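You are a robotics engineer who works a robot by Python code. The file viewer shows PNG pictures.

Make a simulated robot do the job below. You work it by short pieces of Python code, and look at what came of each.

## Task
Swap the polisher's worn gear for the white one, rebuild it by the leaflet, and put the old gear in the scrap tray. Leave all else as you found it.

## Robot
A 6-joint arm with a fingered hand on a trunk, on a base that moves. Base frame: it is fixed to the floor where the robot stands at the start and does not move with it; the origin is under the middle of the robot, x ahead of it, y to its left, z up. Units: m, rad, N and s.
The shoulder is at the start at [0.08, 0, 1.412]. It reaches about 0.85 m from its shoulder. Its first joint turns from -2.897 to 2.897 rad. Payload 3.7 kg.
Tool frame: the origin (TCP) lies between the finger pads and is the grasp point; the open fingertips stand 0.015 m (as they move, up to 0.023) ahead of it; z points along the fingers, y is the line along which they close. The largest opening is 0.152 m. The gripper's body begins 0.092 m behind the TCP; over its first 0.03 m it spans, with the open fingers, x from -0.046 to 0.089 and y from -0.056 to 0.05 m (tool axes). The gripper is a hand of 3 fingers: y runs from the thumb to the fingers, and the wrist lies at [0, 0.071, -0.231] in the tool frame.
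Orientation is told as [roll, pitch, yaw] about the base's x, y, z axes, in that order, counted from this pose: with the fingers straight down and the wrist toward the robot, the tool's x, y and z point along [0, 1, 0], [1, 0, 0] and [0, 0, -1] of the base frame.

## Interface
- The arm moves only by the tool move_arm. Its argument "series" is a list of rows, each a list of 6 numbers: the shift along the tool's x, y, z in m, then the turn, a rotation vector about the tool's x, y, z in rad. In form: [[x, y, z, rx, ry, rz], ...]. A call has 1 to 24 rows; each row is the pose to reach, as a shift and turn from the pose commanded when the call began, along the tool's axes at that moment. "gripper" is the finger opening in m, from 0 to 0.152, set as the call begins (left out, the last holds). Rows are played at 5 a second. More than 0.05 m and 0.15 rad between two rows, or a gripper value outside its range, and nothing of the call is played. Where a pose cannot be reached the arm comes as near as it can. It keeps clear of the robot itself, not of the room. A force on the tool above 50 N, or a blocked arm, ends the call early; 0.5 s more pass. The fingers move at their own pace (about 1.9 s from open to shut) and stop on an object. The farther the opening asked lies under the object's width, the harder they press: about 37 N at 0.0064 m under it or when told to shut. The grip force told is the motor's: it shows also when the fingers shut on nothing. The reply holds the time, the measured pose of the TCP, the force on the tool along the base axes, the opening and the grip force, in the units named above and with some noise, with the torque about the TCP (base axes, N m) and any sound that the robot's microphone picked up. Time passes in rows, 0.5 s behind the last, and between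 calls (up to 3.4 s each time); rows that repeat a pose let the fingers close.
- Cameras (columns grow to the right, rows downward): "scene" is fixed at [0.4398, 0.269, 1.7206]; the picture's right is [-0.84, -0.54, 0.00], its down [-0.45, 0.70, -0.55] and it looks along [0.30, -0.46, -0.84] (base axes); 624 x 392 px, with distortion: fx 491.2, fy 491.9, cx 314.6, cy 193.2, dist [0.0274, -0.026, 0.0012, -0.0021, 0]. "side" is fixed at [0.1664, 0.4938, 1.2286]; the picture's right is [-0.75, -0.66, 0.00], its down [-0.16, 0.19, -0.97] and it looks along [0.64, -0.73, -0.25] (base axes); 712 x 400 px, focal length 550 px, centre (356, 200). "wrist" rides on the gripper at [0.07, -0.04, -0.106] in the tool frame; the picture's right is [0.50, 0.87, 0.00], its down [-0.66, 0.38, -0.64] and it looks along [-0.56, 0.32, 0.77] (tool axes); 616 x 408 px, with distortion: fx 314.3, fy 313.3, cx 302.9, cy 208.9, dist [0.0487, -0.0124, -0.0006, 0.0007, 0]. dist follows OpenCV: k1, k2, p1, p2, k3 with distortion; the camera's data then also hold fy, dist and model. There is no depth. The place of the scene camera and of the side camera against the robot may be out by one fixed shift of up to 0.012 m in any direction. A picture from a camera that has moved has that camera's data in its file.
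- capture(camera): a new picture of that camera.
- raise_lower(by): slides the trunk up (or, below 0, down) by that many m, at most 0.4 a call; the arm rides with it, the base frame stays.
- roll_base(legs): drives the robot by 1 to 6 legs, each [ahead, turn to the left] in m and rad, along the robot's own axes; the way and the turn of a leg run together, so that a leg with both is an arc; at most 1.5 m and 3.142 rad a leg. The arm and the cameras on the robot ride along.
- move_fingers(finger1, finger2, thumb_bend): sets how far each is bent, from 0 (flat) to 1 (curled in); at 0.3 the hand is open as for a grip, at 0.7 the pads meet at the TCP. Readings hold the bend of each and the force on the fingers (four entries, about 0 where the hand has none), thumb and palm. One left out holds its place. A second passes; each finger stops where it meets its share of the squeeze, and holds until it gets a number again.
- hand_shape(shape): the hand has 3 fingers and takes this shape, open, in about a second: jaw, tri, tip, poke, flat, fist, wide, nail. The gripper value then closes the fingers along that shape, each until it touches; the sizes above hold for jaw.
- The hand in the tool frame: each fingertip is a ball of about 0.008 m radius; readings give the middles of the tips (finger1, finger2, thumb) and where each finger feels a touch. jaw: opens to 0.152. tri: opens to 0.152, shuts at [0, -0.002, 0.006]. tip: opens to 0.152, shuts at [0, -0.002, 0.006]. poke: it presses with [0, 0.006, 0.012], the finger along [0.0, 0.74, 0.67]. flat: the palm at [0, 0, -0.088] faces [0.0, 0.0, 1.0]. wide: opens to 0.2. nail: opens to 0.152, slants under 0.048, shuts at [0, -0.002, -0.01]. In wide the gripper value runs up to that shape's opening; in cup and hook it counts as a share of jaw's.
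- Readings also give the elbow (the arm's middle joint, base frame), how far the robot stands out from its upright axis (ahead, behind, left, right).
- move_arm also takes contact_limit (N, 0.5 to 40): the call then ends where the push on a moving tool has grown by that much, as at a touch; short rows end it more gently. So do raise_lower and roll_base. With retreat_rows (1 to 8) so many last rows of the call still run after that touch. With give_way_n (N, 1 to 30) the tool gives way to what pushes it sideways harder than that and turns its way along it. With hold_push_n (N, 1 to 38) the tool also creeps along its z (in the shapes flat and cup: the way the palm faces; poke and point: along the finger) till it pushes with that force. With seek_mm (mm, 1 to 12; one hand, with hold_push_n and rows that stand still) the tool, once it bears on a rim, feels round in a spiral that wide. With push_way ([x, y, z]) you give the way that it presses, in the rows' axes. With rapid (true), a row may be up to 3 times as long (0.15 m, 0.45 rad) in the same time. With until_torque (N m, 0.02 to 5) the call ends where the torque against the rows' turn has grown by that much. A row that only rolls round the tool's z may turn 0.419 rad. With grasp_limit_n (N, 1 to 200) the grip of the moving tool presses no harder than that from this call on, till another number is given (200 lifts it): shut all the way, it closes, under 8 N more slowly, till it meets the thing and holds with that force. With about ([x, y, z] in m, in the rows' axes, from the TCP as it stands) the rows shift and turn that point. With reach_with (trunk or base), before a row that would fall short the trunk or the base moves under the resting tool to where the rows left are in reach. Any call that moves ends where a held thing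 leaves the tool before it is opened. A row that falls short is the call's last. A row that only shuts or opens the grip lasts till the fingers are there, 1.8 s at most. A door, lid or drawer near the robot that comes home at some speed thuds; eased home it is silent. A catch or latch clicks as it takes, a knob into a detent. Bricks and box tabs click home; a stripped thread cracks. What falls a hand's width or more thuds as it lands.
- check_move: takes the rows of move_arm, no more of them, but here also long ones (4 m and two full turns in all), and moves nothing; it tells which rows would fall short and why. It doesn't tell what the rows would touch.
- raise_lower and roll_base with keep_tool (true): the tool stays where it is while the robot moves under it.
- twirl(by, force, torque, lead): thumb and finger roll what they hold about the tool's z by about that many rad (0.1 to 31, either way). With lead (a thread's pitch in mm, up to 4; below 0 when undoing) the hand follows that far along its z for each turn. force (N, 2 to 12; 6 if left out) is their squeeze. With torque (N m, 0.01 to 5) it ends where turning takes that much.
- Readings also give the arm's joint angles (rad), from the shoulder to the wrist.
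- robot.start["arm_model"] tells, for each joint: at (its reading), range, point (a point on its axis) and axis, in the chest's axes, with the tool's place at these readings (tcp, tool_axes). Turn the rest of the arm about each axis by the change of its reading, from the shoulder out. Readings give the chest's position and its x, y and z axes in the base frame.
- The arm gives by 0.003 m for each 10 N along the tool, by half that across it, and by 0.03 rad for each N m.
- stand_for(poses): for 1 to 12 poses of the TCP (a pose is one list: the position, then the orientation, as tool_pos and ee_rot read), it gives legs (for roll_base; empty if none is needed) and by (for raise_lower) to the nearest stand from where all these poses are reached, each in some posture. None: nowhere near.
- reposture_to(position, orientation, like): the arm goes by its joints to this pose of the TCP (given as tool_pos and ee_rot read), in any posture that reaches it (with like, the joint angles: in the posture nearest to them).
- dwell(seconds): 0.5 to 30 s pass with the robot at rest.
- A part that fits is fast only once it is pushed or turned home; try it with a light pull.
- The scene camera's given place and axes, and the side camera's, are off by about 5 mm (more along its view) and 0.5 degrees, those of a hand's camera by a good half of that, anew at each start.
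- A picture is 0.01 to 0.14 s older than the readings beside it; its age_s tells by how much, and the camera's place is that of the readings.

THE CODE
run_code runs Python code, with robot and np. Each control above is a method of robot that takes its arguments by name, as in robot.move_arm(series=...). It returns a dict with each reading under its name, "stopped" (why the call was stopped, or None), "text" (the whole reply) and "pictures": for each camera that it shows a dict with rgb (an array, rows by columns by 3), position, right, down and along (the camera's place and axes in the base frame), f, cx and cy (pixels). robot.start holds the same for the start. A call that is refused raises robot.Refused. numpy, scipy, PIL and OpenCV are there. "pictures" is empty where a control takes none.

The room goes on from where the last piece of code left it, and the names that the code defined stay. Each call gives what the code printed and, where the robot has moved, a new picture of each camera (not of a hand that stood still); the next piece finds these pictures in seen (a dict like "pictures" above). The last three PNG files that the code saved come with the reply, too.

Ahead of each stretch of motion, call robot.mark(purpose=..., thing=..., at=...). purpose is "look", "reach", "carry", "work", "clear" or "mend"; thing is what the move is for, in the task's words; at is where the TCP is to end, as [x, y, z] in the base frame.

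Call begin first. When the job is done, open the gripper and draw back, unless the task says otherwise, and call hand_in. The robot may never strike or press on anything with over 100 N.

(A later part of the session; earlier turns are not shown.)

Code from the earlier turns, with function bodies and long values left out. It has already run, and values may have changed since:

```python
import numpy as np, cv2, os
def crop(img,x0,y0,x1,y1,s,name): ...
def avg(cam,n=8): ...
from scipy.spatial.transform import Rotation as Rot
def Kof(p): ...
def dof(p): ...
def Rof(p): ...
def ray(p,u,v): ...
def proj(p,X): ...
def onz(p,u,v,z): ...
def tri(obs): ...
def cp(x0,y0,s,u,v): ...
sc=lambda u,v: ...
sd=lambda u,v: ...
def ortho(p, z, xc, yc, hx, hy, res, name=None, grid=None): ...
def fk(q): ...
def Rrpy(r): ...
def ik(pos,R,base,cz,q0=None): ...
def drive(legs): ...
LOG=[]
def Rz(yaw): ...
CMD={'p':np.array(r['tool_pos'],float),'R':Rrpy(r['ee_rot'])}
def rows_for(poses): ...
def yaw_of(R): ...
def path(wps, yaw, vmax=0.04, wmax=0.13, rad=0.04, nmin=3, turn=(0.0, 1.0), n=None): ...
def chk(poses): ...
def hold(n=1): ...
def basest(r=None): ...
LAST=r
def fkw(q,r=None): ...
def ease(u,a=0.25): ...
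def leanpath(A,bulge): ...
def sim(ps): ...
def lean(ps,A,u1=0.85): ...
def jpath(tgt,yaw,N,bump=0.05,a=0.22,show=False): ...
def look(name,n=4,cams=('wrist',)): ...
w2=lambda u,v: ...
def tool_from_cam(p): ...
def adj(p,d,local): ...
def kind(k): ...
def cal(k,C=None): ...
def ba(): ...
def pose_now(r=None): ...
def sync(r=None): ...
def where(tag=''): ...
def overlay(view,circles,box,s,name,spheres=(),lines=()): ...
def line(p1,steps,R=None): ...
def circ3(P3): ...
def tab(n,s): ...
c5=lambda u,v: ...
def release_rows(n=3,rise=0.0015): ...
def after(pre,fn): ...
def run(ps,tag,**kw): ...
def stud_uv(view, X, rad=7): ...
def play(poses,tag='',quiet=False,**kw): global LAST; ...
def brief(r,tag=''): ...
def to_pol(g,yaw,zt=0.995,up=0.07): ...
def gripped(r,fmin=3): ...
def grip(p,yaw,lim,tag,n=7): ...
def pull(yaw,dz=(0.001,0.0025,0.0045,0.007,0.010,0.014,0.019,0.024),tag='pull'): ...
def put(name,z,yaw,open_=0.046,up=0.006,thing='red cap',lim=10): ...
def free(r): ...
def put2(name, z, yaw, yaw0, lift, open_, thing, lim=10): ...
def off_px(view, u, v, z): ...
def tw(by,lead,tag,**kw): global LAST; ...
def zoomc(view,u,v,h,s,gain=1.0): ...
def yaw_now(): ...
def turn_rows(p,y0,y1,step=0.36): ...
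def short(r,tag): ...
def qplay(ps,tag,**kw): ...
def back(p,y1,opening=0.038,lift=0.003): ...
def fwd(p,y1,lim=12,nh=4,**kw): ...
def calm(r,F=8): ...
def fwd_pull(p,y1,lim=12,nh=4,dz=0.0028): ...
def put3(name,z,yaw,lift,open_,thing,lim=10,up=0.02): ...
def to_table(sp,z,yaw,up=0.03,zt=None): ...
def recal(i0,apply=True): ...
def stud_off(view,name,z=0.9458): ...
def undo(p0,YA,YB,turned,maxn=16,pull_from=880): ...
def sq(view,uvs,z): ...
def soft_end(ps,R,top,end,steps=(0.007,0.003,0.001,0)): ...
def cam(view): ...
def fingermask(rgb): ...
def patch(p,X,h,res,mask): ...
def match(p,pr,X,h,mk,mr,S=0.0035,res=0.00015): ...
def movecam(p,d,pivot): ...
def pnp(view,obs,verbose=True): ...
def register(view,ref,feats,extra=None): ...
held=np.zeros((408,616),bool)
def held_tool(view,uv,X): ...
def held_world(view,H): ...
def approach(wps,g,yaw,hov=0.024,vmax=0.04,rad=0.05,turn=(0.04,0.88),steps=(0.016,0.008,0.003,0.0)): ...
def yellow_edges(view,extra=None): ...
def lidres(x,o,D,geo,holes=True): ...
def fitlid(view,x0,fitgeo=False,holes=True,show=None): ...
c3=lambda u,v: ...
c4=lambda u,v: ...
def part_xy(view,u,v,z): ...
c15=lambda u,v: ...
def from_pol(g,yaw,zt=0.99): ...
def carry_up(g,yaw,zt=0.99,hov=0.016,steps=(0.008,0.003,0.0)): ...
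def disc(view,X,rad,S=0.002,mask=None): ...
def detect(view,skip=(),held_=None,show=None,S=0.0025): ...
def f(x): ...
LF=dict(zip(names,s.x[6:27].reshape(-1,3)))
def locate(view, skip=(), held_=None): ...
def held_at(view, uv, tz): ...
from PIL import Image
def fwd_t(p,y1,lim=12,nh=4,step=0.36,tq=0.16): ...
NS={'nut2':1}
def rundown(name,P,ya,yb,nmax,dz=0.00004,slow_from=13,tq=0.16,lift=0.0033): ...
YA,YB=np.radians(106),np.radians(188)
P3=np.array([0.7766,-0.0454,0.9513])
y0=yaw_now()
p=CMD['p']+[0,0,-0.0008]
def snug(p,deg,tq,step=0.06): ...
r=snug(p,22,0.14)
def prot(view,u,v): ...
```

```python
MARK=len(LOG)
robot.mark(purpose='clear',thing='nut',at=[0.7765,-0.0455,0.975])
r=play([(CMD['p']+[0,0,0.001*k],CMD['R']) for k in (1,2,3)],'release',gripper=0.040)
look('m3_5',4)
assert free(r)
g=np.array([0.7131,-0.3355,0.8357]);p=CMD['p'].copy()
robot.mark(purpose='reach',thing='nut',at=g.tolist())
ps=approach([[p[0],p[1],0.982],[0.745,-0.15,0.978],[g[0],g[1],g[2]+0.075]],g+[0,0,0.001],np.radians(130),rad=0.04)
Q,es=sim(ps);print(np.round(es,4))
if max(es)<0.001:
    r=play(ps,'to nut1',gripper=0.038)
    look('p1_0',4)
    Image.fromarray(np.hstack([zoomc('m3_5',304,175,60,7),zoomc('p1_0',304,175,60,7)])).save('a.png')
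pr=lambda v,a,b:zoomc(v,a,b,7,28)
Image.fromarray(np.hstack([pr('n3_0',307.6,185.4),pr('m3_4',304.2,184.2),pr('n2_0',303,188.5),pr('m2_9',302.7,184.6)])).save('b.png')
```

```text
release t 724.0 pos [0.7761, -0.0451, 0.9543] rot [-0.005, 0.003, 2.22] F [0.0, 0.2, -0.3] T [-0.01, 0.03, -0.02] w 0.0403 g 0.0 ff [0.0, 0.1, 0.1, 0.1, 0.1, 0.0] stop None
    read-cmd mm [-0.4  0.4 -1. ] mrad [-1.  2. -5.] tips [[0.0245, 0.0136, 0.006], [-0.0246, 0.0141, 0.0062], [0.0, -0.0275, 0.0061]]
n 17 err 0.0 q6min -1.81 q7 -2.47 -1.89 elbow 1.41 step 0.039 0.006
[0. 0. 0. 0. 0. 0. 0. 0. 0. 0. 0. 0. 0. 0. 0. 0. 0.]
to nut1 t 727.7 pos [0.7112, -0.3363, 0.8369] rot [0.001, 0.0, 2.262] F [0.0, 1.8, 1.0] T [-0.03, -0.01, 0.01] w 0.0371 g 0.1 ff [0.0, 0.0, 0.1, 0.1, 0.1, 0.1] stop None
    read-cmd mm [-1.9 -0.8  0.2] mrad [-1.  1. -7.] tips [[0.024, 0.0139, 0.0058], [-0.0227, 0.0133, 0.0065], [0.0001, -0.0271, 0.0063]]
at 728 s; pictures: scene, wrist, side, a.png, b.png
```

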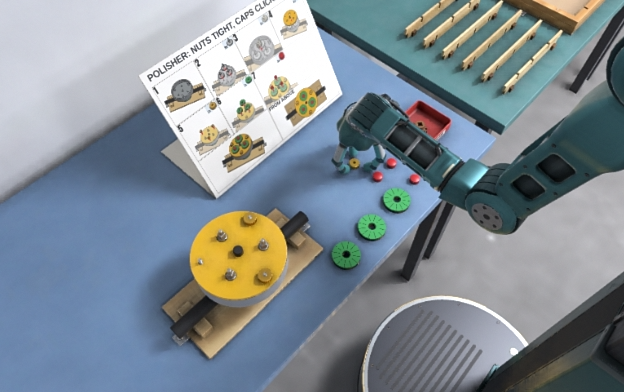

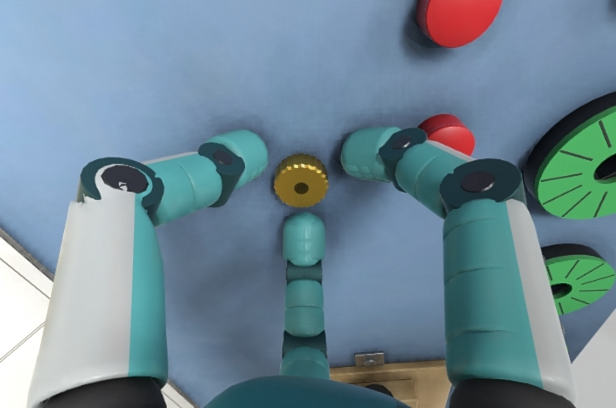

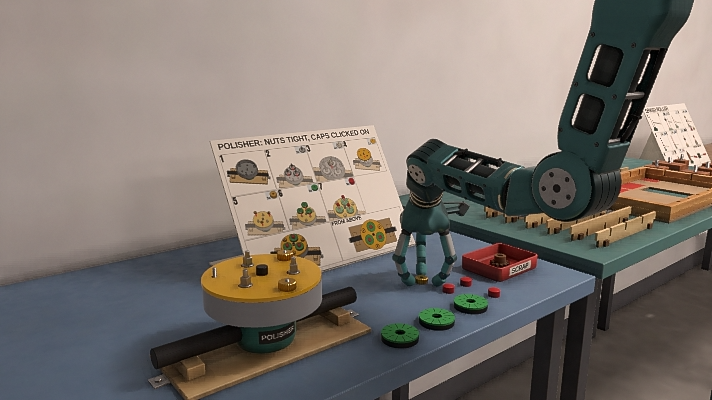

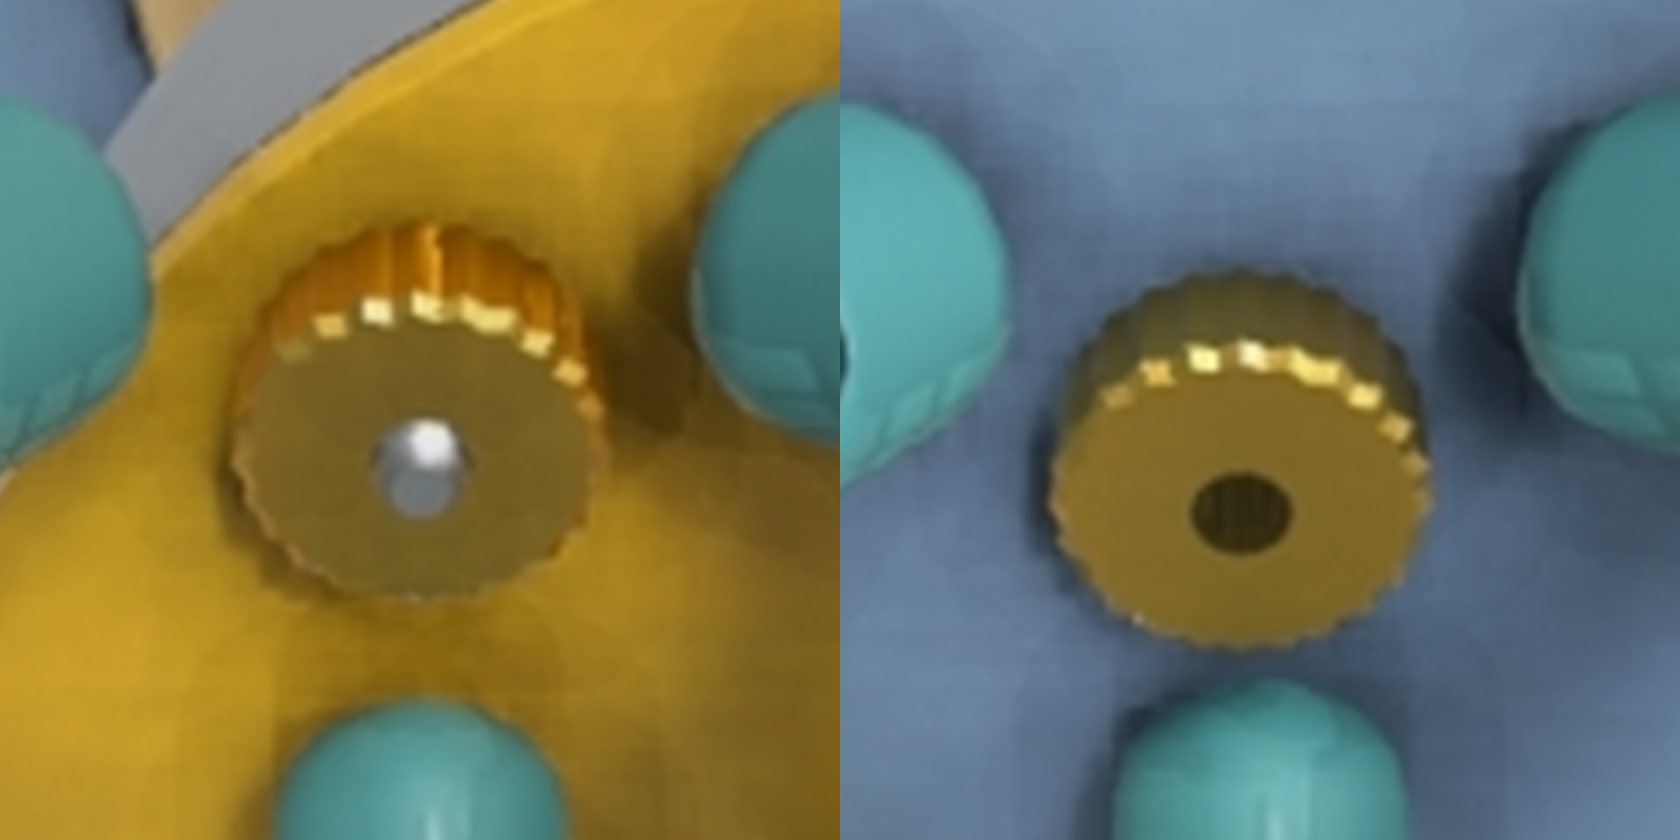

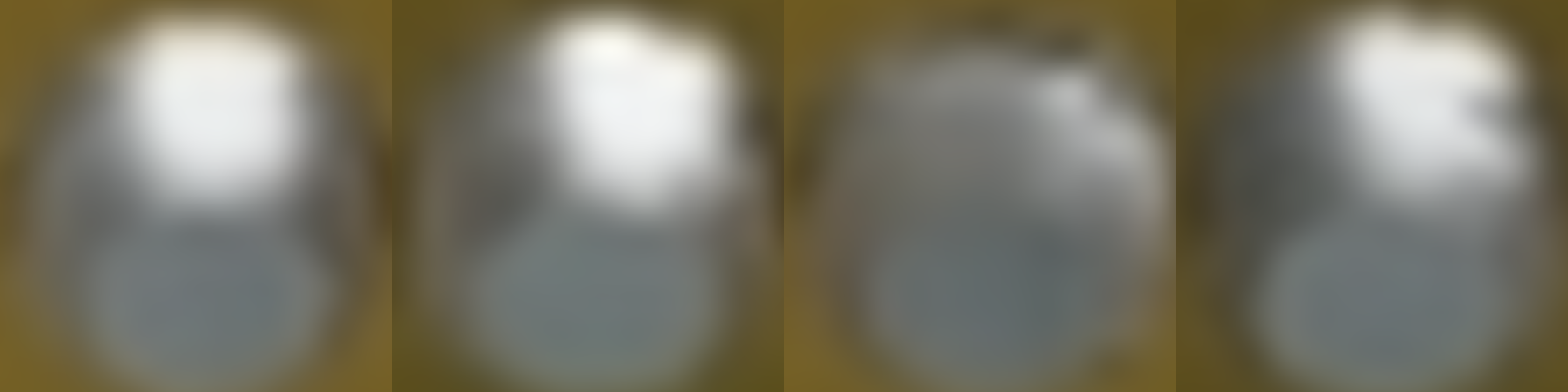

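```python
X,o=off_px('p1_0',244+(1242-840-3)/7,115+(513-3)/7,0.8318);print(X,o,[l[1]['contact_force'] for l in LOG[-2:]])
Re=Rot.from_rotvec([-0.0005,0.001,-0.0055]).as_matrix();CMD['R']=Re@CMD['R'];CMD['p']=CMD['p']+[-0.0015,-0.0003,-0.0002]
gp=np.r_[CMD['p'][:2]+np.clip(o[:2],-0.0015,0.0015),0.8358]
r=grip(gp,np.radians(130),12,'grip nut1',n=4);print(r.get('touch'))
assert gripped(r,4)
S1=np.array([0.7989,0.0698,0.972])
robot.mark(purpose='carry',thing='nut',at=[0.7989,0.0698,0.953])
ps=carry_up(S1,np.radians(202),zt=0.992,hov=0.008,steps=(0.003,0.0))
Q,es=sim(ps);print(len(ps),np.round(es,4));print(np.array([q[0] for q in ps]))
if max(es)<0.001 and len(ps)<=24:
    r=play(ps,'carry nut1');print(r.get('touch'))
    look('h1_0',5,cams=('wrist','side'))
    locate('h1_0',skip=('stud3','stud2','stud1'),held_=held)
    Image.fromarray(zoomc('h1_0',304,175,60,7)).save('a.png')
```

```text
[ 0.7131 -0.3363  0.8318] [ 0.0013 -0.0003  0.    ] [[0.0, 0.2, -0.3], [0.0, 1.8, 1.0]]
grip nut1 t 729.0 pos [0.7127, -0.3357, 0.8351] rot [0.002, -0.002, 2.27] F [0.5, 1.0, 0.0] T [0.02, -0.03, -0.01] w 0.019 g 12.1 ff [10.2, 10.2, 0.0, 0.0, 9.9, 0.1] stop None
   >> mean force: [-0.23, 0.02, 0.54]
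   >> touch: [[0.01, 0.0059, 0.0062], [-0.011, 0.0055, 0.0067], [-0.0004, -0.0113, 0.0057]]
    read-cmd mm [-0.2  0.4 -0.7] mrad [0. 3. 1.] tips [[0.0149, 0.0086, 0.0063], [-0.0141, 0.0088, 0.0062], [-0.0002, -0.0173, 0.0061]]
[[0.01, 0.0059, 0.0062], [-0.011, 0.0055, 0.0067], [-0.0004, -0.0113, 0.0057]]
n 21 err 0.0 q6min -1.51 q7 -2.95 -2.38 elbow 1.33 step 0.038 0.105
21 [0. 0. 0. 0. 0. 0. 0. 0. 0. 0. 0. 0. 0. 0. 0. 0. 0. 0. 0. 0. 0.]
[[ 0.7129 -0.3361  0.8398]
 [ 0.7129 -0.3361  0.8436]
 [ 0.7129 -0.3361  0.855 ]
 [ 0.7129 -0.3361  0.8741]
 [ 0.7143 -0.3304  0.8997]
 [ 0.7204 -0.3056  0.9217]
 [ 0.7289 -0.2706  0.9348]
 [ 0.7375 -0.2355  0.9476]
 [ 0.7461 -0.2004  0.9604]
 [ 0.7547 -0.1652  0.9733]
 [ 0.7629 -0.1293  0.9838]
 [ 0.7703 -0.092   0.9886]
 [ 0.777  -0.0543  0.9895]
 [ 0.7837 -0.0165  0.9902]
 [ 0.7896  0.0172  0.9909]
 [ 0.7943  0.0435  0.9913]
 [ 0.7975  0.0622  0.99  ]
 [ 0.7989  0.0698  0.9838]
 [ 0.7989  0.0698  0.98  ]
 [ 0.7989  0.0698  0.975 ]
 [ 0.7989  0.0698  0.972 ]]
carry nut1 t 733.7 pos [0.7972, 0.0702, 0.9721] rot [0.002, 0.0, -2.756] F [-0.1, 0.6, 0.2] T [0.0, 0.03, 0.01] w 0.0197 g 13.2 ff [11.3, 10.9, 0.0, 0.1, 10.7, 0.1] stop None
   >> touch: [[0.0107, 0.0053, 0.0069], [-0.0112, 0.0064, 0.0059], [0.0004, -0.0111, 0.0044]]
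    read-cmd mm [-1.7  0.4  0.1] mrad [-2. -1.  2.] tips [[0.0149, 0.0086, 0.0063], [-0.0141, 0.0088, 0.0062], [0.0004, -0.0167, 0.0049]]
[[0.0107, 0.0053, 0.0069], [-0.0112, 0.0064, 0.0059], [0.0004, -0.0111, 0.0044]]
h1_0 ['pinA', 'pinC'] 336 tcp [0.7982 0.0697 0.9713] d [-0.1 -0.7 -1.  -2.8  0.   7.9] sig [0.26 0.25 0.31] res px 0.5
at 734 s; pictures: scene, wrist, side, a.png
```

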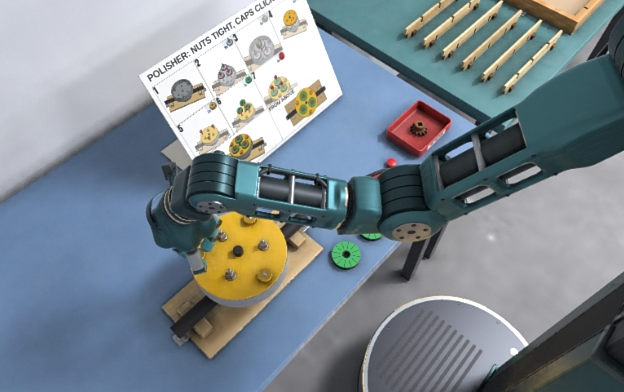

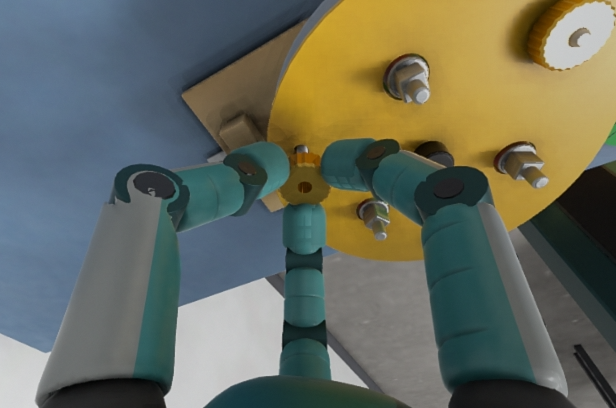

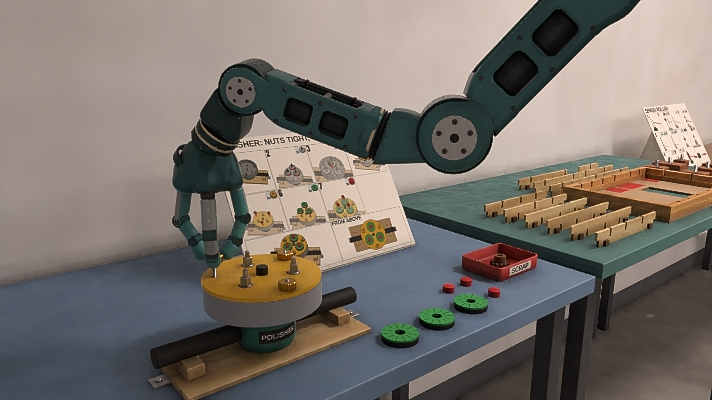

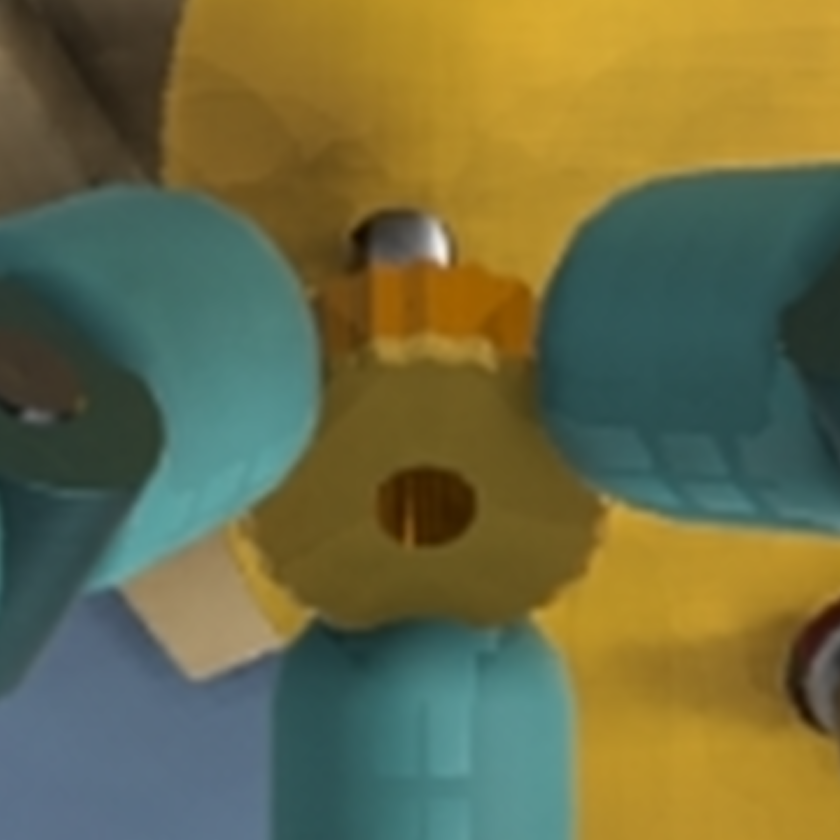

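```python
uv=(244+(426-3)/7,115+(507-3)/7)
X=held_at('h1_0',uv,0.004);print(uv,X,LF['stud1'])
Xs=onz(cam('h1_0'),244+(407-3)/7,115+(245-3)/7,0.9337);print('stud foot',Xs)
d=np.array(LF['stud1'])[:2]-X[:2];print('shift',d)
d=0.7*d+0.3*np.array([0.0007,0.0009])
y=yaw_now();P1=np.r_[CMD['p'][:2]+0.8*d,0];print(P1)
if np.linalg.norm(d)<0.002:
    zs=[0.968,0.965,0.9625,0.960,0.9575,0.9555,0.9542,0.9532]
    r=play([(P1+[0,0,z],Rz(y)) for z in zs],'lower',contact_limit=4.5)
    look('m1_0',4)
    Image.fromarray(zoomc('m1_0',304,180,60,7)).save('a.png')
```

```text
(304.42857142857144, 187.0) [0.7986 0.0692 0.9673] [0.7989 0.0698 0.948 ]
stud foot [0.7992 0.0702 0.9337]
shift [0.0003 0.0007]
[0.7992 0.0704 0.    ]
lower t 735.8 pos [0.799, 0.0714, 0.9539] rot [0.002, 0.0, -2.757] F [-1.5, -0.3, -0.9] T [0.0, -0.01, -0.02] w 0.0196 g 11.8 ff [11.8, 11.3, 0.1, 0.0, 10.5, 0.0] stop None
   >> touch: [[0.0108, 0.0057, 0.0065], [-0.0103, 0.0061, 0.0064], [0.0003, -0.0111, 0.0053]]
    read-cmd mm [-0.2  1.   0.7] mrad [-2. -1.  1.] tips [[0.0149, 0.0086, 0.0063], [-0.0141, 0.0088, 0.0062], [0.0004, -0.0167, 0.0049]]
at 736 s; pictures: scene, wrist, side, a.png
```

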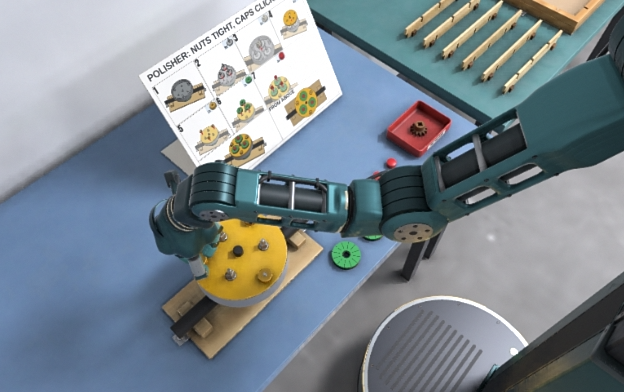

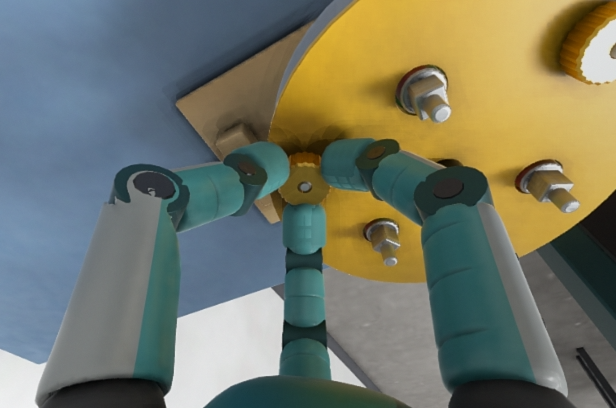

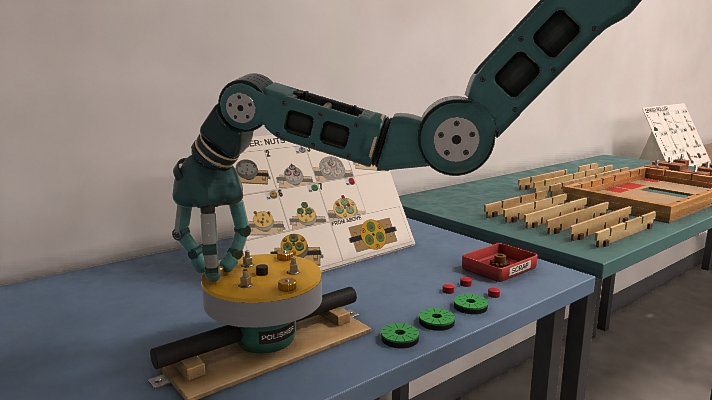

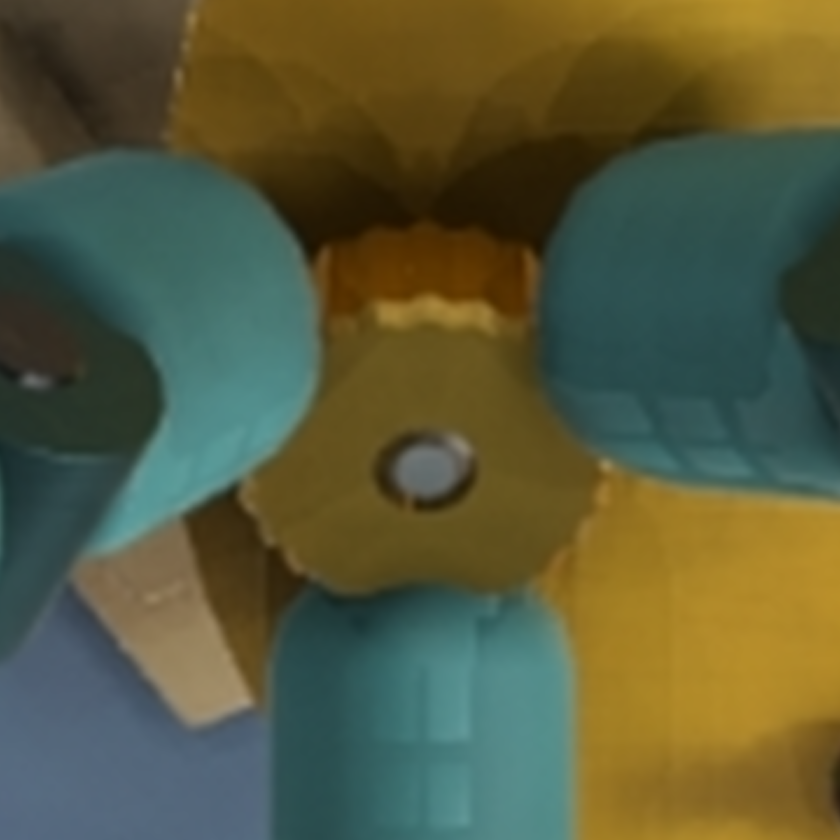

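```python
YA,YB=np.radians(130),np.radians(202)
robot.mark(purpose='work',thing='nut',at=[0.7989,0.0698,0.950])
p=CMD['p'].copy()
r=play([(p,Rz(y))]*2+turn_rows(p,y,YA,step=0.26),'first',hold_push_n=3)
CMD['p']=np.r_[p[:2],CMD['p'][2]-0.0010];print(CMD['p'])
MARK=len(LOG)
look('m1_1',4)
NS['nut1']=1
P1=np.array([0.7990,0.0702,0.9518])
if calm(r):
  for i in range(3):
    r=back(P1,YB,lift=0.0034)
    if not calm(r): break
    r=fwd(P1,YA) if i<2 else fwd_pull(P1,YA)
    NS['nut1']+=1;P1[2]-=0.0001
    if not calm(r,10): break
look('m1_2',4)
Image.fromarray(np.hstack([zoomc('m1_1',304,180,60,7),zoomc('m1_2',304,180,60,7)])).save('a.png')
```

```text
first t 737.8 pos [0.7987, 0.071, 0.9534] rot [-0.001, 0.003, 2.265] F [-1.1, 0.1, 3.4] T [0.01, 0.04, 0.02] w 0.0194 g 11.7 ff [12.5, 11.4, 0.0, 0.0, 10.6, 0.0] stop None
   >> touch: [[0.0094, 0.0055, 0.0058], [-0.0109, 0.0056, 0.0062], [-0.0005, -0.0112, 0.0045]]
    read-cmd mm [0. 0. 0.] mrad [-2. -3. -4.] tips [[0.0149, 0.0086, 0.0063], [-0.0141, 0.0088, 0.0062], [0.0004, -0.0167, 0.0049]]
[0.7992 0.0704 0.9524]
back      t 740.2 p [0.7994, 0.0701, 0.9535] yaw 202 F [-0.7, 0.5, 0.2] Tz -0.02 w 0.0374 ff [0.1, 0.1, 0.1] c [0.1 1.1] r 27.7  
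fwd       t 742.5 p [0.7985, 0.0708, 0.95] yaw 130 F [-2.1, 1.5, 0.1] Tz 0.04 w 0.0163 ff [10.5, 10.4, 8.9] c [-0.1 -0.6] r 14.5  
back      t 745.1 p [0.7981, 0.0712, 0.9529] yaw 202 F [-0.1, -0.3, -0.2] Tz -0.02 w 0.039 ff [0.0, 0.0, 0.0] c [0.6 0.3] r 27.4  
fwd       t 747.3 p [0.798, 0.0689, 0.9499] yaw 130 F [-1.1, 0.1, 0.5] Tz 0.03 w 0.0142 ff [10.8, 10.1, 9.8] c [-0.1  0.6] r 13.9  
back      t 750.0 p [0.7995, 0.0699, 0.9539] yaw 202 F [-0.5, -0.5, 0.3] Tz 0.03 w 0.0381 ff [0.0, 0.0, 0.0] c [-0.6 -0.4] r 27.4  
fwd       t 752.2 p [0.7976, 0.0704, 0.9509] yaw 130 F [-1.6, -0.3, -5.1] Tz 0.02 w 0.015 ff [6.9, 6.7, 6.2] c [-0.1  0.6] r 14.5
at 752 s; pictures: scene, wrist, side, a.png
```

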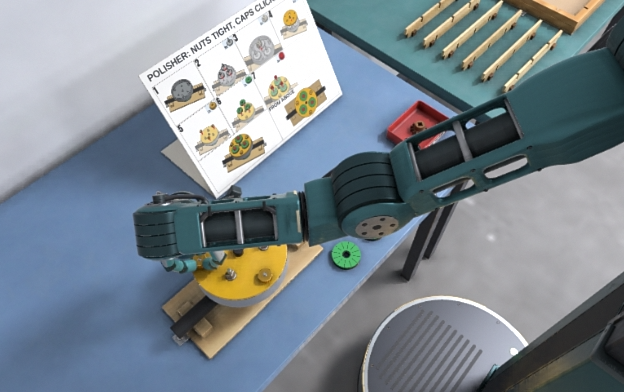

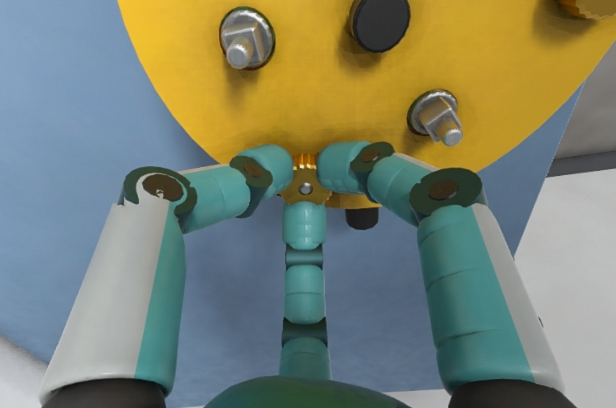

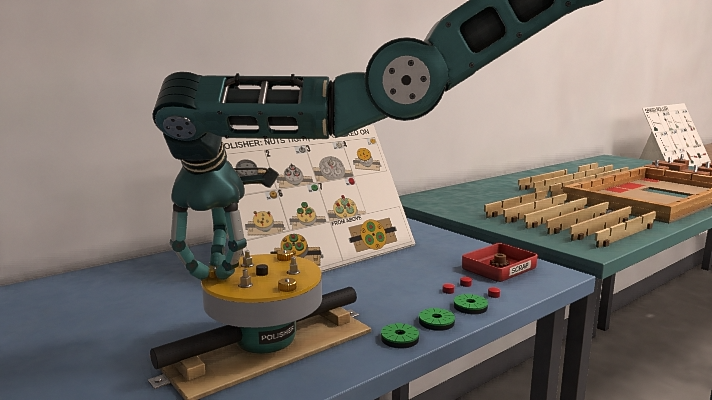

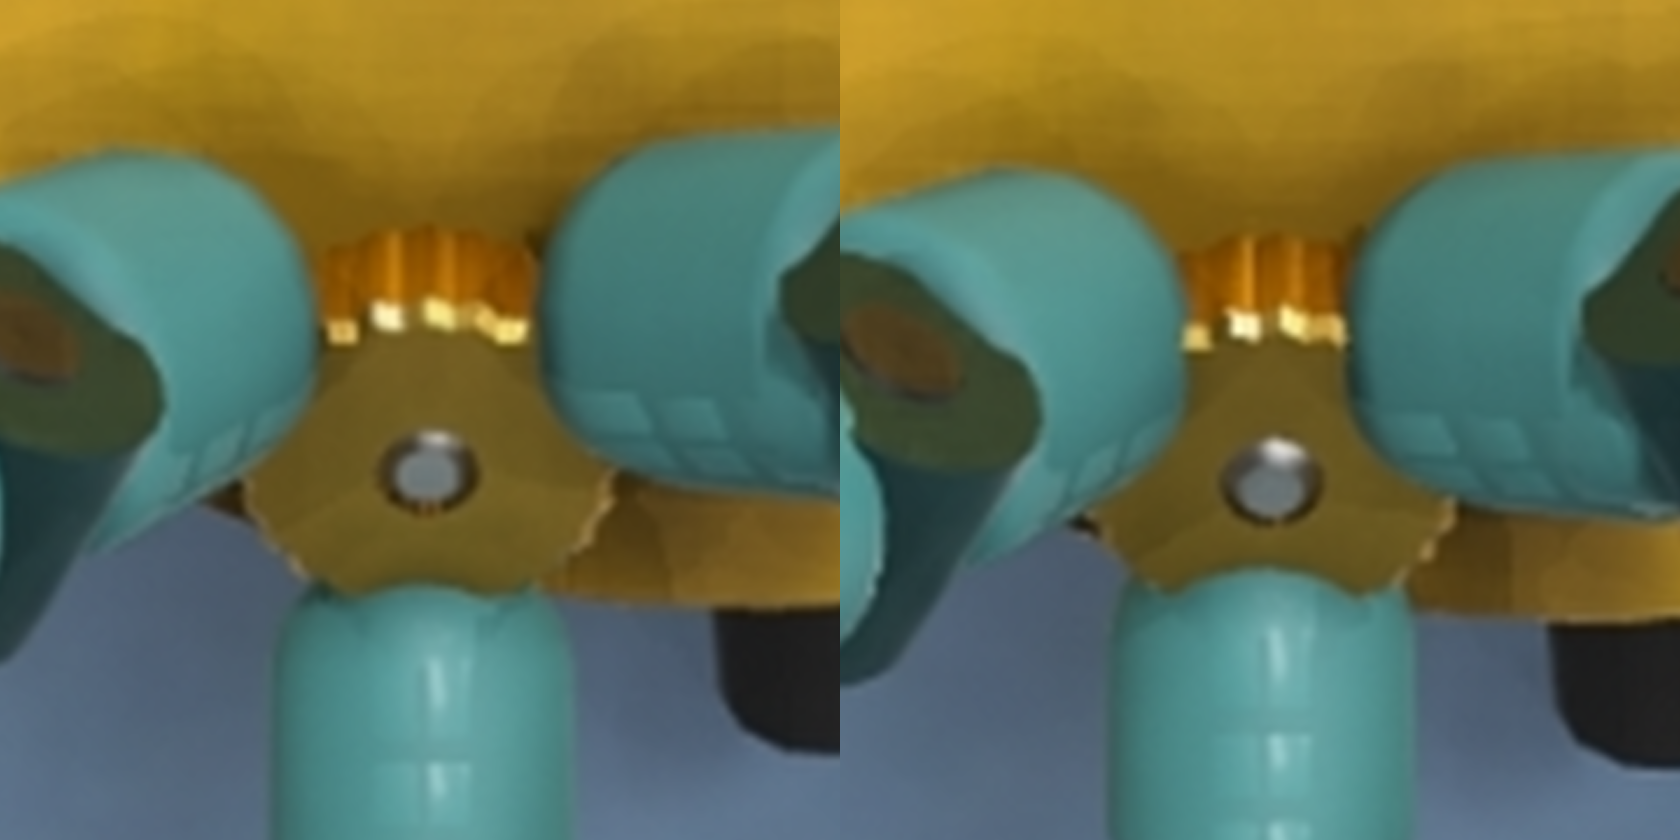

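```python
print(LAST['text'])
for i,l in enumerate(LOG):
    if l[0]=='fwd' and (115<i<153 or i>len(LOG)-7):
        r_=l[1];print(i,r_['tool_pos'][2],'r %.1f'%(circ3(r_['fingertips'])[1]*1000),r_.get('touch'),r_['contact_force'][2])
```

```text
clock: 752.2
tool_pos: [0.7976, 0.0704, 0.9509]
ee_rot: [0.006, -0.001, 2.27]
contact_force: [-1.6, -0.3, -5.1]
wrist_torque: [0.0, 0.03, 0.02]
grip_width: 0.015
gripper_force: 12.3
shape: tip
bend: [0.67, 0.67, 0.66]
finger forces: [6.9, 6.7, 0.0, 0.0, 6.2, 0.0]
fingertips: [[0.0128, 0.0074, 0.0061], [-0.0131, 0.0071, 0.0064], [-0.0004, -0.0139, 0.0057]]
touch: [[0.011, 0.0061, 0.0063], [-0.0096, 0.0061, 0.0071], [0.0006, -0.0111, 0.0061]]
joint angles: [-0.852, 0.855, 0.0, 0.723, -0.696, -1.574, -1.587]
elbow: [0.5536, -0.0407, 1.215]
joints allow a turn about the tool's z of: [0.175, -1.222]
trunk travel left (down, up): [-0.773, 0.067]
robot x, y, heading: [0.2571, -0.2086, -0.163]
stands out: [0.545, 0.268, 0.469, 0.304]
chest position: [0.2569, -0.2066, 1.4122]
chest axes: [[0.9868, -0.1622, -0.0004], [0.1622, 0.9868, -0.0003], [0.0005, 0.0002, 1.0]]
117 0.9491 r 16.7 [[0.01, 0.004, 0.0058], [-0.0106, 0.0074, 0.0061], [0.0008, -0.0116, 0.0048]] 0.1
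119 0.9507 r 17.7 [[0.0091, 0.006, 0.005], [-0.0124, 0.0061, 0.006], [0.0004, -0.0129, 0.0052]] 0.0
121 0.9515 r 17.4 [[0.0104, 0.0052, 0.0047], [-0.0111, 0.0054, 0.0043], [0.0, -0.0118, 0.0055]] 0.7
123 0.9511 r 17.3 [[0.0091, 0.0065, 0.0063], [-0.011, 0.0061, 0.0055], [0.0006, -0.0116, 0.0061]] -0.5
125 0.9506 r 17.3 [[0.0086, 0.0056, 0.0052], [-0.0104, 0.0062, 0.0058], [0.0, -0.012, 0.0051]] 0.7
127 0.9502 r 17.5 [[0.0093, 0.005, 0.0061], [-0.0105, 0.0068, 0.0061], [0.0008, -0.0123, 0.0058]] -0.1
129 0.9518 r 17.2 [[0.0088, 0.0055, 0.0044], [-0.0107, 0.0065, 0.0056], [-0.0006, -0.0124, 0.005]] 0.0
131 0.9502 r 17.6 [[0.0089, 0.005, 0.0052], [-0.0096, 0.0055, 0.006], [0.0006, -0.013, 0.0064]] -0.2
133 0.952 r 17.6 [[0.0108, 0.0045, 0.0055], [-0.011, 0.0064, 0.0065], [-0.0004, -0.0122, 0.0058]] 0.4
135 0.952 r 17.0 [[0.0105, 0.0052, 0.0061], [-0.0109, 0.0062, 0.0054], [-0.0004, -0.0117, 0.006]] -0.4
137 0.9516 r 17.2 [[0.0086, 0.0059, 0.006], [-0.0107, 0.0064, 0.0063], [-0.0002, -0.0127, 0.006]] -0.6
139 0.9525 r 17.9 [[0.0099, 0.007, 0.0056], [-0.0105, 0.0048, 0.0058], [0.0006, -0.0121, 0.0057]] -1.8
141 0.9536 r 17.7 [[0.0108, 0.0045, 0.0061], [-0.0118, 0.0068, 0.0065], [-0.0006, -0.0107, 0.006]] -0.8
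143 0.9523 r 17.5 [[0.0108, 0.0058, 0.0061], [-0.0115, 0.0055, 0.0058], [0.0005, -0.0116, 0.0059]] 0.1
145 0.9523 r 17.0 [[0.0101, 0.0061, 0.0056], [-0.0108, 0.0064, 0.0062], [0.001, -0.0123, 0.0061]] -4.9
147 0.9536 r 17.8 [[0.0103, 0.006, 0.0062], [-0.0116, 0.0051, 0.0072], [0.0009, -0.0117, 0.0065]] -4.4
149 0.953 r 17.9 [[0.0106, 0.0054, 0.0062], [-0.0115, 0.0067, 0.0061], [-0.0008, -0.012, 0.0069]] -4.4
151 0.9543 r 17.1 [[0.0103, 0.0051, 0.0061], [-0.0108, 0.0061, 0.0056], [0.0004, -0.0117, 0.0059]] -0.4
274 0.95 r 14.5 [[0.0098, 0.0061, 0.0068], [-0.0115, 0.0066, 0.0053], [0.0, -0.0115, 0.0056]] 0.1
276 0.9499 r 13.9 [[0.0098, 0.0061, 0.0044], [-0.0103, 0.0057, 0.0053], [-0.0003, -0.0102, 0.0066]] 0.5
278 0.9509 r 14.5 [[0.011, 0.0061, 0.0063], [-0.0096, 0.0061, 0.0071], [0.0006, -0.0111, 0.0061]] -5.1
at 752 s; pictures: none, as the robot has not moved
```

```python
P1=np.array([0.7988,0.0703,0.9523])
r=rundown('nut1',P1,YA,YB,6,dz=0.00005,slow_from=16,tq=0.13,lift=0.0036)
look('m1_3',4)
Image.fromarray(np.hstack([zoomc('m1_2',304,180,42,10),zoomc('m1_3',304,180,42,10)])).save('a.png')
```

```text
back      t 755.3 p [0.7992, 0.0709, 0.9548] yaw 202 F [0.3, 0.2, -0.9] Tz 0.02 w 0.0388 ff [0.0, 0.1, 0.0] c [0.1 0.1] r 26.9  
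fwd       t 757.3 p [0.7977, 0.0695, 0.9501] yaw 130 F [-1.7, 1.6, 0.2] Tz 0.0 w 0.0223 ff [9.9, 10.8, 7.9] c [-1.1  0.6] r 17.4  
back      t 759.8 p [0.7989, 0.0703, 0.954] yaw 202 F [-0.1, 0.3, 0.5] Tz -0.02 w 0.039 ff [0.0, 0.0, 0.1] c [-0.5 -0.7] r 26.7  
fwd       t 761.8 p [0.7989, 0.0697, 0.9515] yaw 130 F [-0.1, 0.8, 0.7] Tz 0.05 w 0.0207 ff [8.3, 9.0, 9.9] c [-0.7  0.6] r 17.6  
back      t 764.3 p [0.7987, 0.072, 0.9559] yaw 202 F [0.4, -0.9, -0.4] Tz 0.0 w 0.0369 ff [0.0, 0.0, 0.0] c [0.4 0.4] r 26.9  
fwd       t 766.4 p [0.7989, 0.0705, 0.9499] yaw 130 F [0.1, -0.8, -0.6] Tz 0.05 w 0.0176 ff [10.0, 9.1, 10.0] c [-0.3  0.7] r 17.4  
back      t 768.8 p [0.7987, 0.0698, 0.9551] yaw 202 F [0.6, -0.3, 0.5] Tz 0.0 w 0.0387 ff [0.0, 0.1, 0.1] c [-0.5  0.4] r 27.5  
fwd       t 770.8 p [0.7982, 0.0699, 0.9493] yaw 130 F [-2.1, -1.5, 0.2] Tz 0.02 w 0.0207 ff [11.5, 9.6, 10.7] c [-1.1  0.2] r 17.2  
back      t 773.3 p [0.7997, 0.0703, 0.9528] yaw 202 F [-1.0, 0.0, 0.1] Tz 0.0 w 0.0398 ff [0.1, 0.0, 0.0] c [0.7 0.1] r 27.1  
fwd       t 775.6 p [0.7977, 0.0698, 0.949] yaw 130 F [-1.8, 1.9, 0.3] Tz 0.02 w 0.0199 ff [9.7, 9.4, 7.5] c [-0.4  0.7] r 16.8  
back      t 778.1 p [0.7993, 0.0705, 0.9549] yaw 202 F [0.6, 0.2, -0.2] Tz 0.02 w 0.0392 ff [0.0, 0.0, 0.0] c [0.1 0. ] r 27.2  
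fwd       t 780.0 p [0.7976, 0.0717, 0.9494] yaw 130 F [0.5, 0.8, 0.4] Tz 0.02 w 0.0195 ff [10.2, 10.2, 9.4] c [ 0.1 -0.2] r 16.4  
strokes 10
at 780 s; pictures: scene, wrist, side, a.png
```

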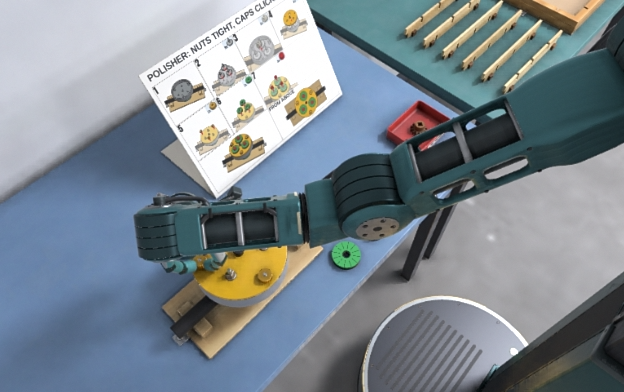

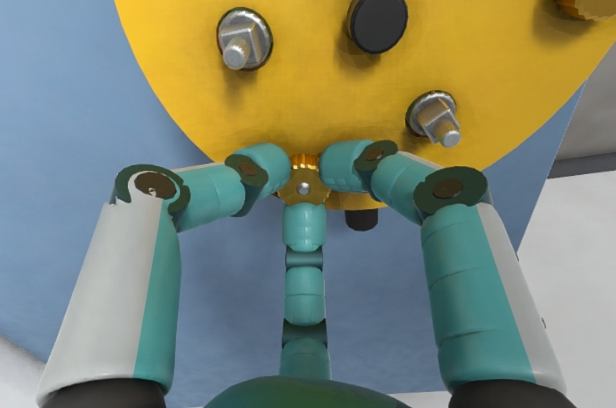

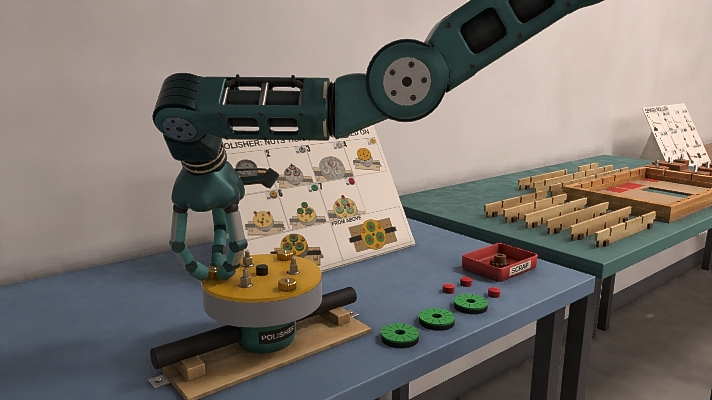

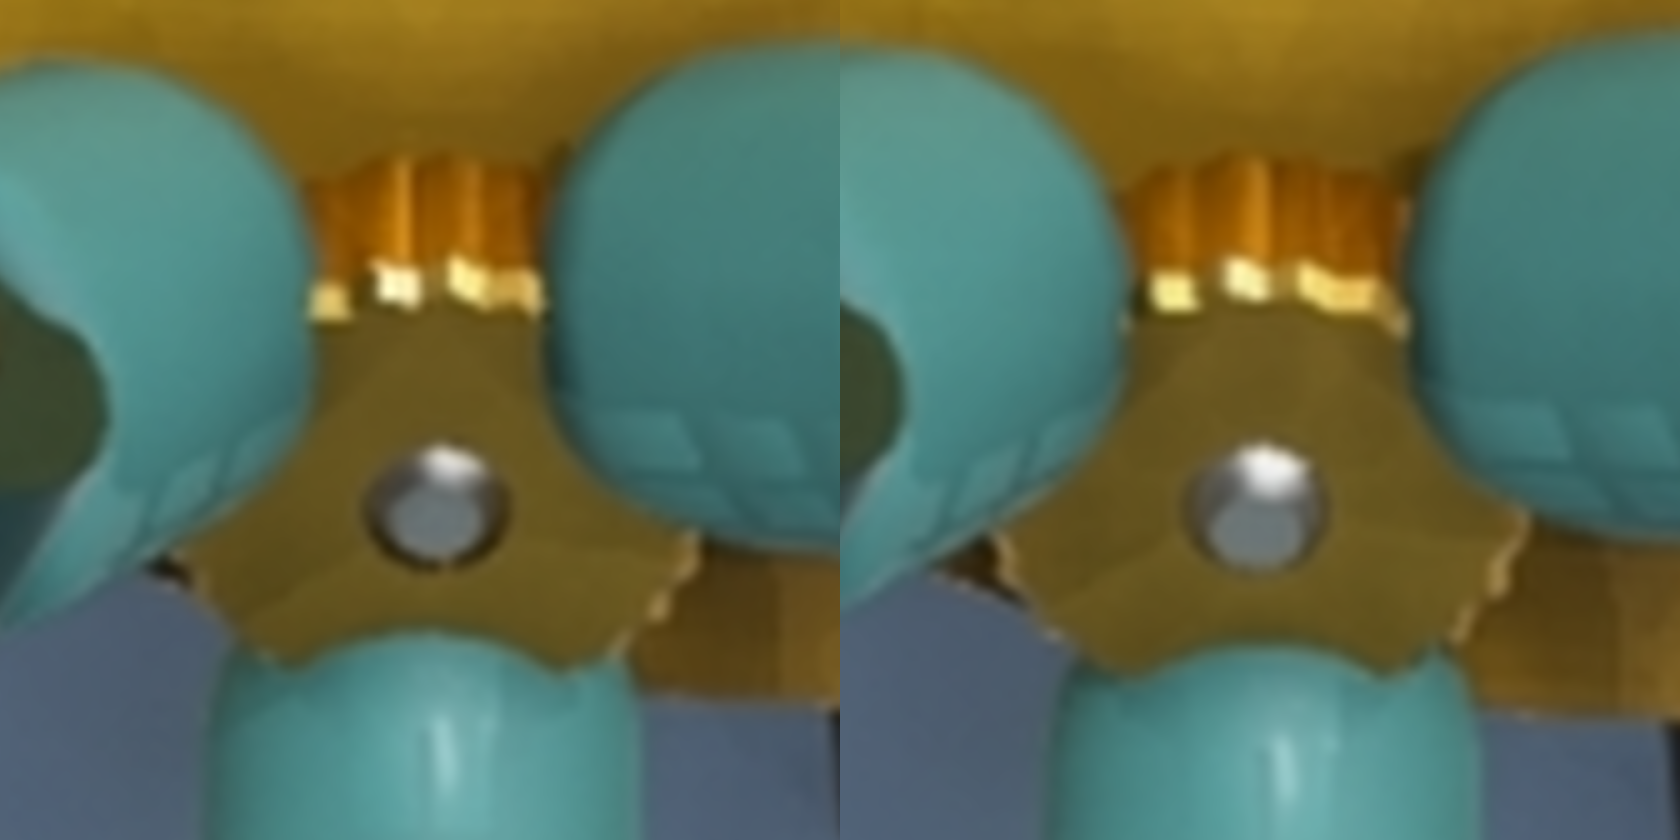

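```python
r=rundown('nut1',P1,YA,YB,10,dz=0.00002,slow_from=16,tq=0.13,lift=0.0038)
look('m1_4',4)
Image.fromarray(np.hstack([zoomc('n1_0',304,180,42,10),zoomc('m1_4',304,180,42,10)])).save('a.png')
```

```text
back      t 782.5 p [0.798, 0.0712, 0.9551] yaw 202 F [0.4, -0.1, 0.4] Tz 0.0 w 0.0385 ff [0.1, 0.0, 0.0] c [-0.5 -0.3] r 27.0  
fwd       t 784.7 p [0.7976, 0.0699, 0.9497] yaw 130 F [-0.5, 2.6, -0.2] Tz 0.0 w 0.0212 ff [7.6, 9.5, 6.1] c [-0.1 -1. ] r 17.8  
back      t 787.3 p [0.7991, 0.0701, 0.9547] yaw 202 F [0.0, 0.6, 1.0] Tz -0.01 w 0.0376 ff [0.0, 0.0, 0.0] c [-0.2  0.1] r 26.5  
fwd       t 789.5 p [0.7987, 0.07, 0.9498] yaw 130 F [-0.2, 1.5, 0.0] Tz 0.03 w 0.0206 ff [7.5, 8.2, 6.7] c [0.9 1.5] r 17.4  
back      t 792.0 p [0.7993, 0.0702, 0.9531] yaw 202 F [0.5, 0.1, -0.1] Tz -0.01 w 0.0386 ff [0.0, 0.1, 0.0] c [-0.  -0.7] r 26.7  
fwd       t 794.1 p [0.7982, 0.0706, 0.9499] yaw 130 F [-1.8, -0.5, -0.9] Tz 0.02 w 0.0217 ff [10.7, 9.9, 9.1] c [-0.1  1.1] r 17.3  
back      t 796.6 p [0.7988, 0.07, 0.954] yaw 202 F [-0.6, -0.5, -0.6] Tz -0.03 w 0.0388 ff [0.1, 0.0, 0.0] c [0.7 0.1] r 26.9  
fwd       t 799.1 p [0.7979, 0.0715, 0.9498] yaw 130 F [-2.8, -0.9, -1.0] Tz 0.0 w 0.0218 ff [11.1, 9.7, 8.5] c [-0.2  0.8] r 17.5  
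back      t 801.7 p [0.8007, 0.0712, 0.9563] yaw 202 F [-0.4, 0.0, 0.6] Tz -0.01 w 0.0367 ff [0.0, 0.0, 0.0] c [0.8 0.9] r 27.1  
fwd       t 803.7 p [0.7994, 0.0696, 0.9511] yaw 130 F [0.5, -2.6, -0.5] Tz 0.01 w 0.0179 ff [11.5, 10.7, 11.2] c [-0.4  1.7] r 17.8  
back      t 806.4 p [0.7989, 0.0719, 0.9557] yaw 202 F [0.2, 0.1, -0.4] Tz 0.0 w 0.0384 ff [0.0, 0.1, 0.0] c [-0.5 -0.2] r 27.7  
fwd       t 808.5 p [0.7985, 0.0705, 0.9523] yaw 130 F [-1.4, -2.4, 0.2] Tz 0.01 w 0.0205 ff [12.3, 10.0, 9.6] c [-0.3  0.4] r 17.3  
back      t 811.5 p [0.7998, 0.0701, 0.9543] yaw 202 F [-0.2, -0.1, 0.2] Tz 0.0 w 0.0393 ff [0.0, 0.0, 0.0] c [1.7 0. ] r 26.8  
fwd       t 814.0 p [0.7987, 0.0706, 0.9496] yaw 130 F [-1.4, 1.8, 1.6] Tz 0.04 w 0.0173 ff [10.4, 11.2, 8.3] c [-0.3  0.5] r 16.7  
back      t 816.4 p [0.7998, 0.0692, 0.954] yaw 202 F [0.3, 0.2, 0.5] Tz 0.01 w 0.0387 ff [0.0, 0.0, 0.0] c [0.1 1. ] r 27.6  
fwd       t 819.6 p [0.798, 0.071, 0.951] yaw 130 F [-1.9, -0.4, -0.4] Tz 0.0 w 0.0186 ff [9.1, 6.1, 8.0] c [-0.5  0.5] r 17.8  
back      t 823.0 p [0.799, 0.0705, 0.9546] yaw 202 F [-0.1, 0.9, -0.4] Tz -0.01 w 0.0374 ff [0.0, 0.0, 0.0] c [0.  0.1] r 27.5  
fwd       t 825.8 p [0.7994, 0.071, 0.9503] yaw 132 F [-0.8, -0.7, 0.4] Tz 0.15 w 0.0185 ff [11.4, 11.0, 12.3] c [-0.2  1.2] r 17.1 stopped in row 10: the torque grew by the amount asked; the commanded pose is now the measured one 
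strokes 19
clock: 825.8
tool_pos: [0.7994, 0.071, 0.9503]
ee_rot: [-0.002, 0.006, 2.301]
contact_force: [-0.8, -0.7, 0.4]
wrist_torque: [-0.01, 0.0, 0.15]
grip_width: 0.0185
gripper_force: 12.1
shape: tip
bend: [0.65, 0.65, 0.66]
finger forces: [11.4, 11.0, 0.1, 0.0, 12.3, 0.0]
fingertips: [[0.0148, 0.0092, 0.0059], [-0.0154, 0.009, 0.0053], [0.0, -0.0159, 0.0065]]
touch: [[0.0093, 0.006, 0.0054], [-0.0113, 0.0069, 0.0056], [-0.0001, -0.0108, 0.0064]]
joint angles: [-0.853, 0.834, 0.0, 0.761, -0.702, -1.562, -1.616]
elbow: [0.5482, -0.0436, 1.2103]
joints allow a turn about the tool's z of: [0.349, -1.222]
trunk travel left (down, up): [-0.773, 0.067]
robot x, y, heading: [0.2571, -0.2086, -0.163]
stands out: [0.545, 0.268, 0.466, 0.304]
chest position: [0.2554, -0.2068, 1.4127]
chest axes: [[0.9867, -0.1623, 0.0001], [0.1623, 0.9867, 0.0], [-0.0001, 0.0, 1.0]]
stopped in row 10: the torque grew by the amount asked; the commanded pose is now the measured one
at 826 s; pictures: scene, wrist, side, a.png
```

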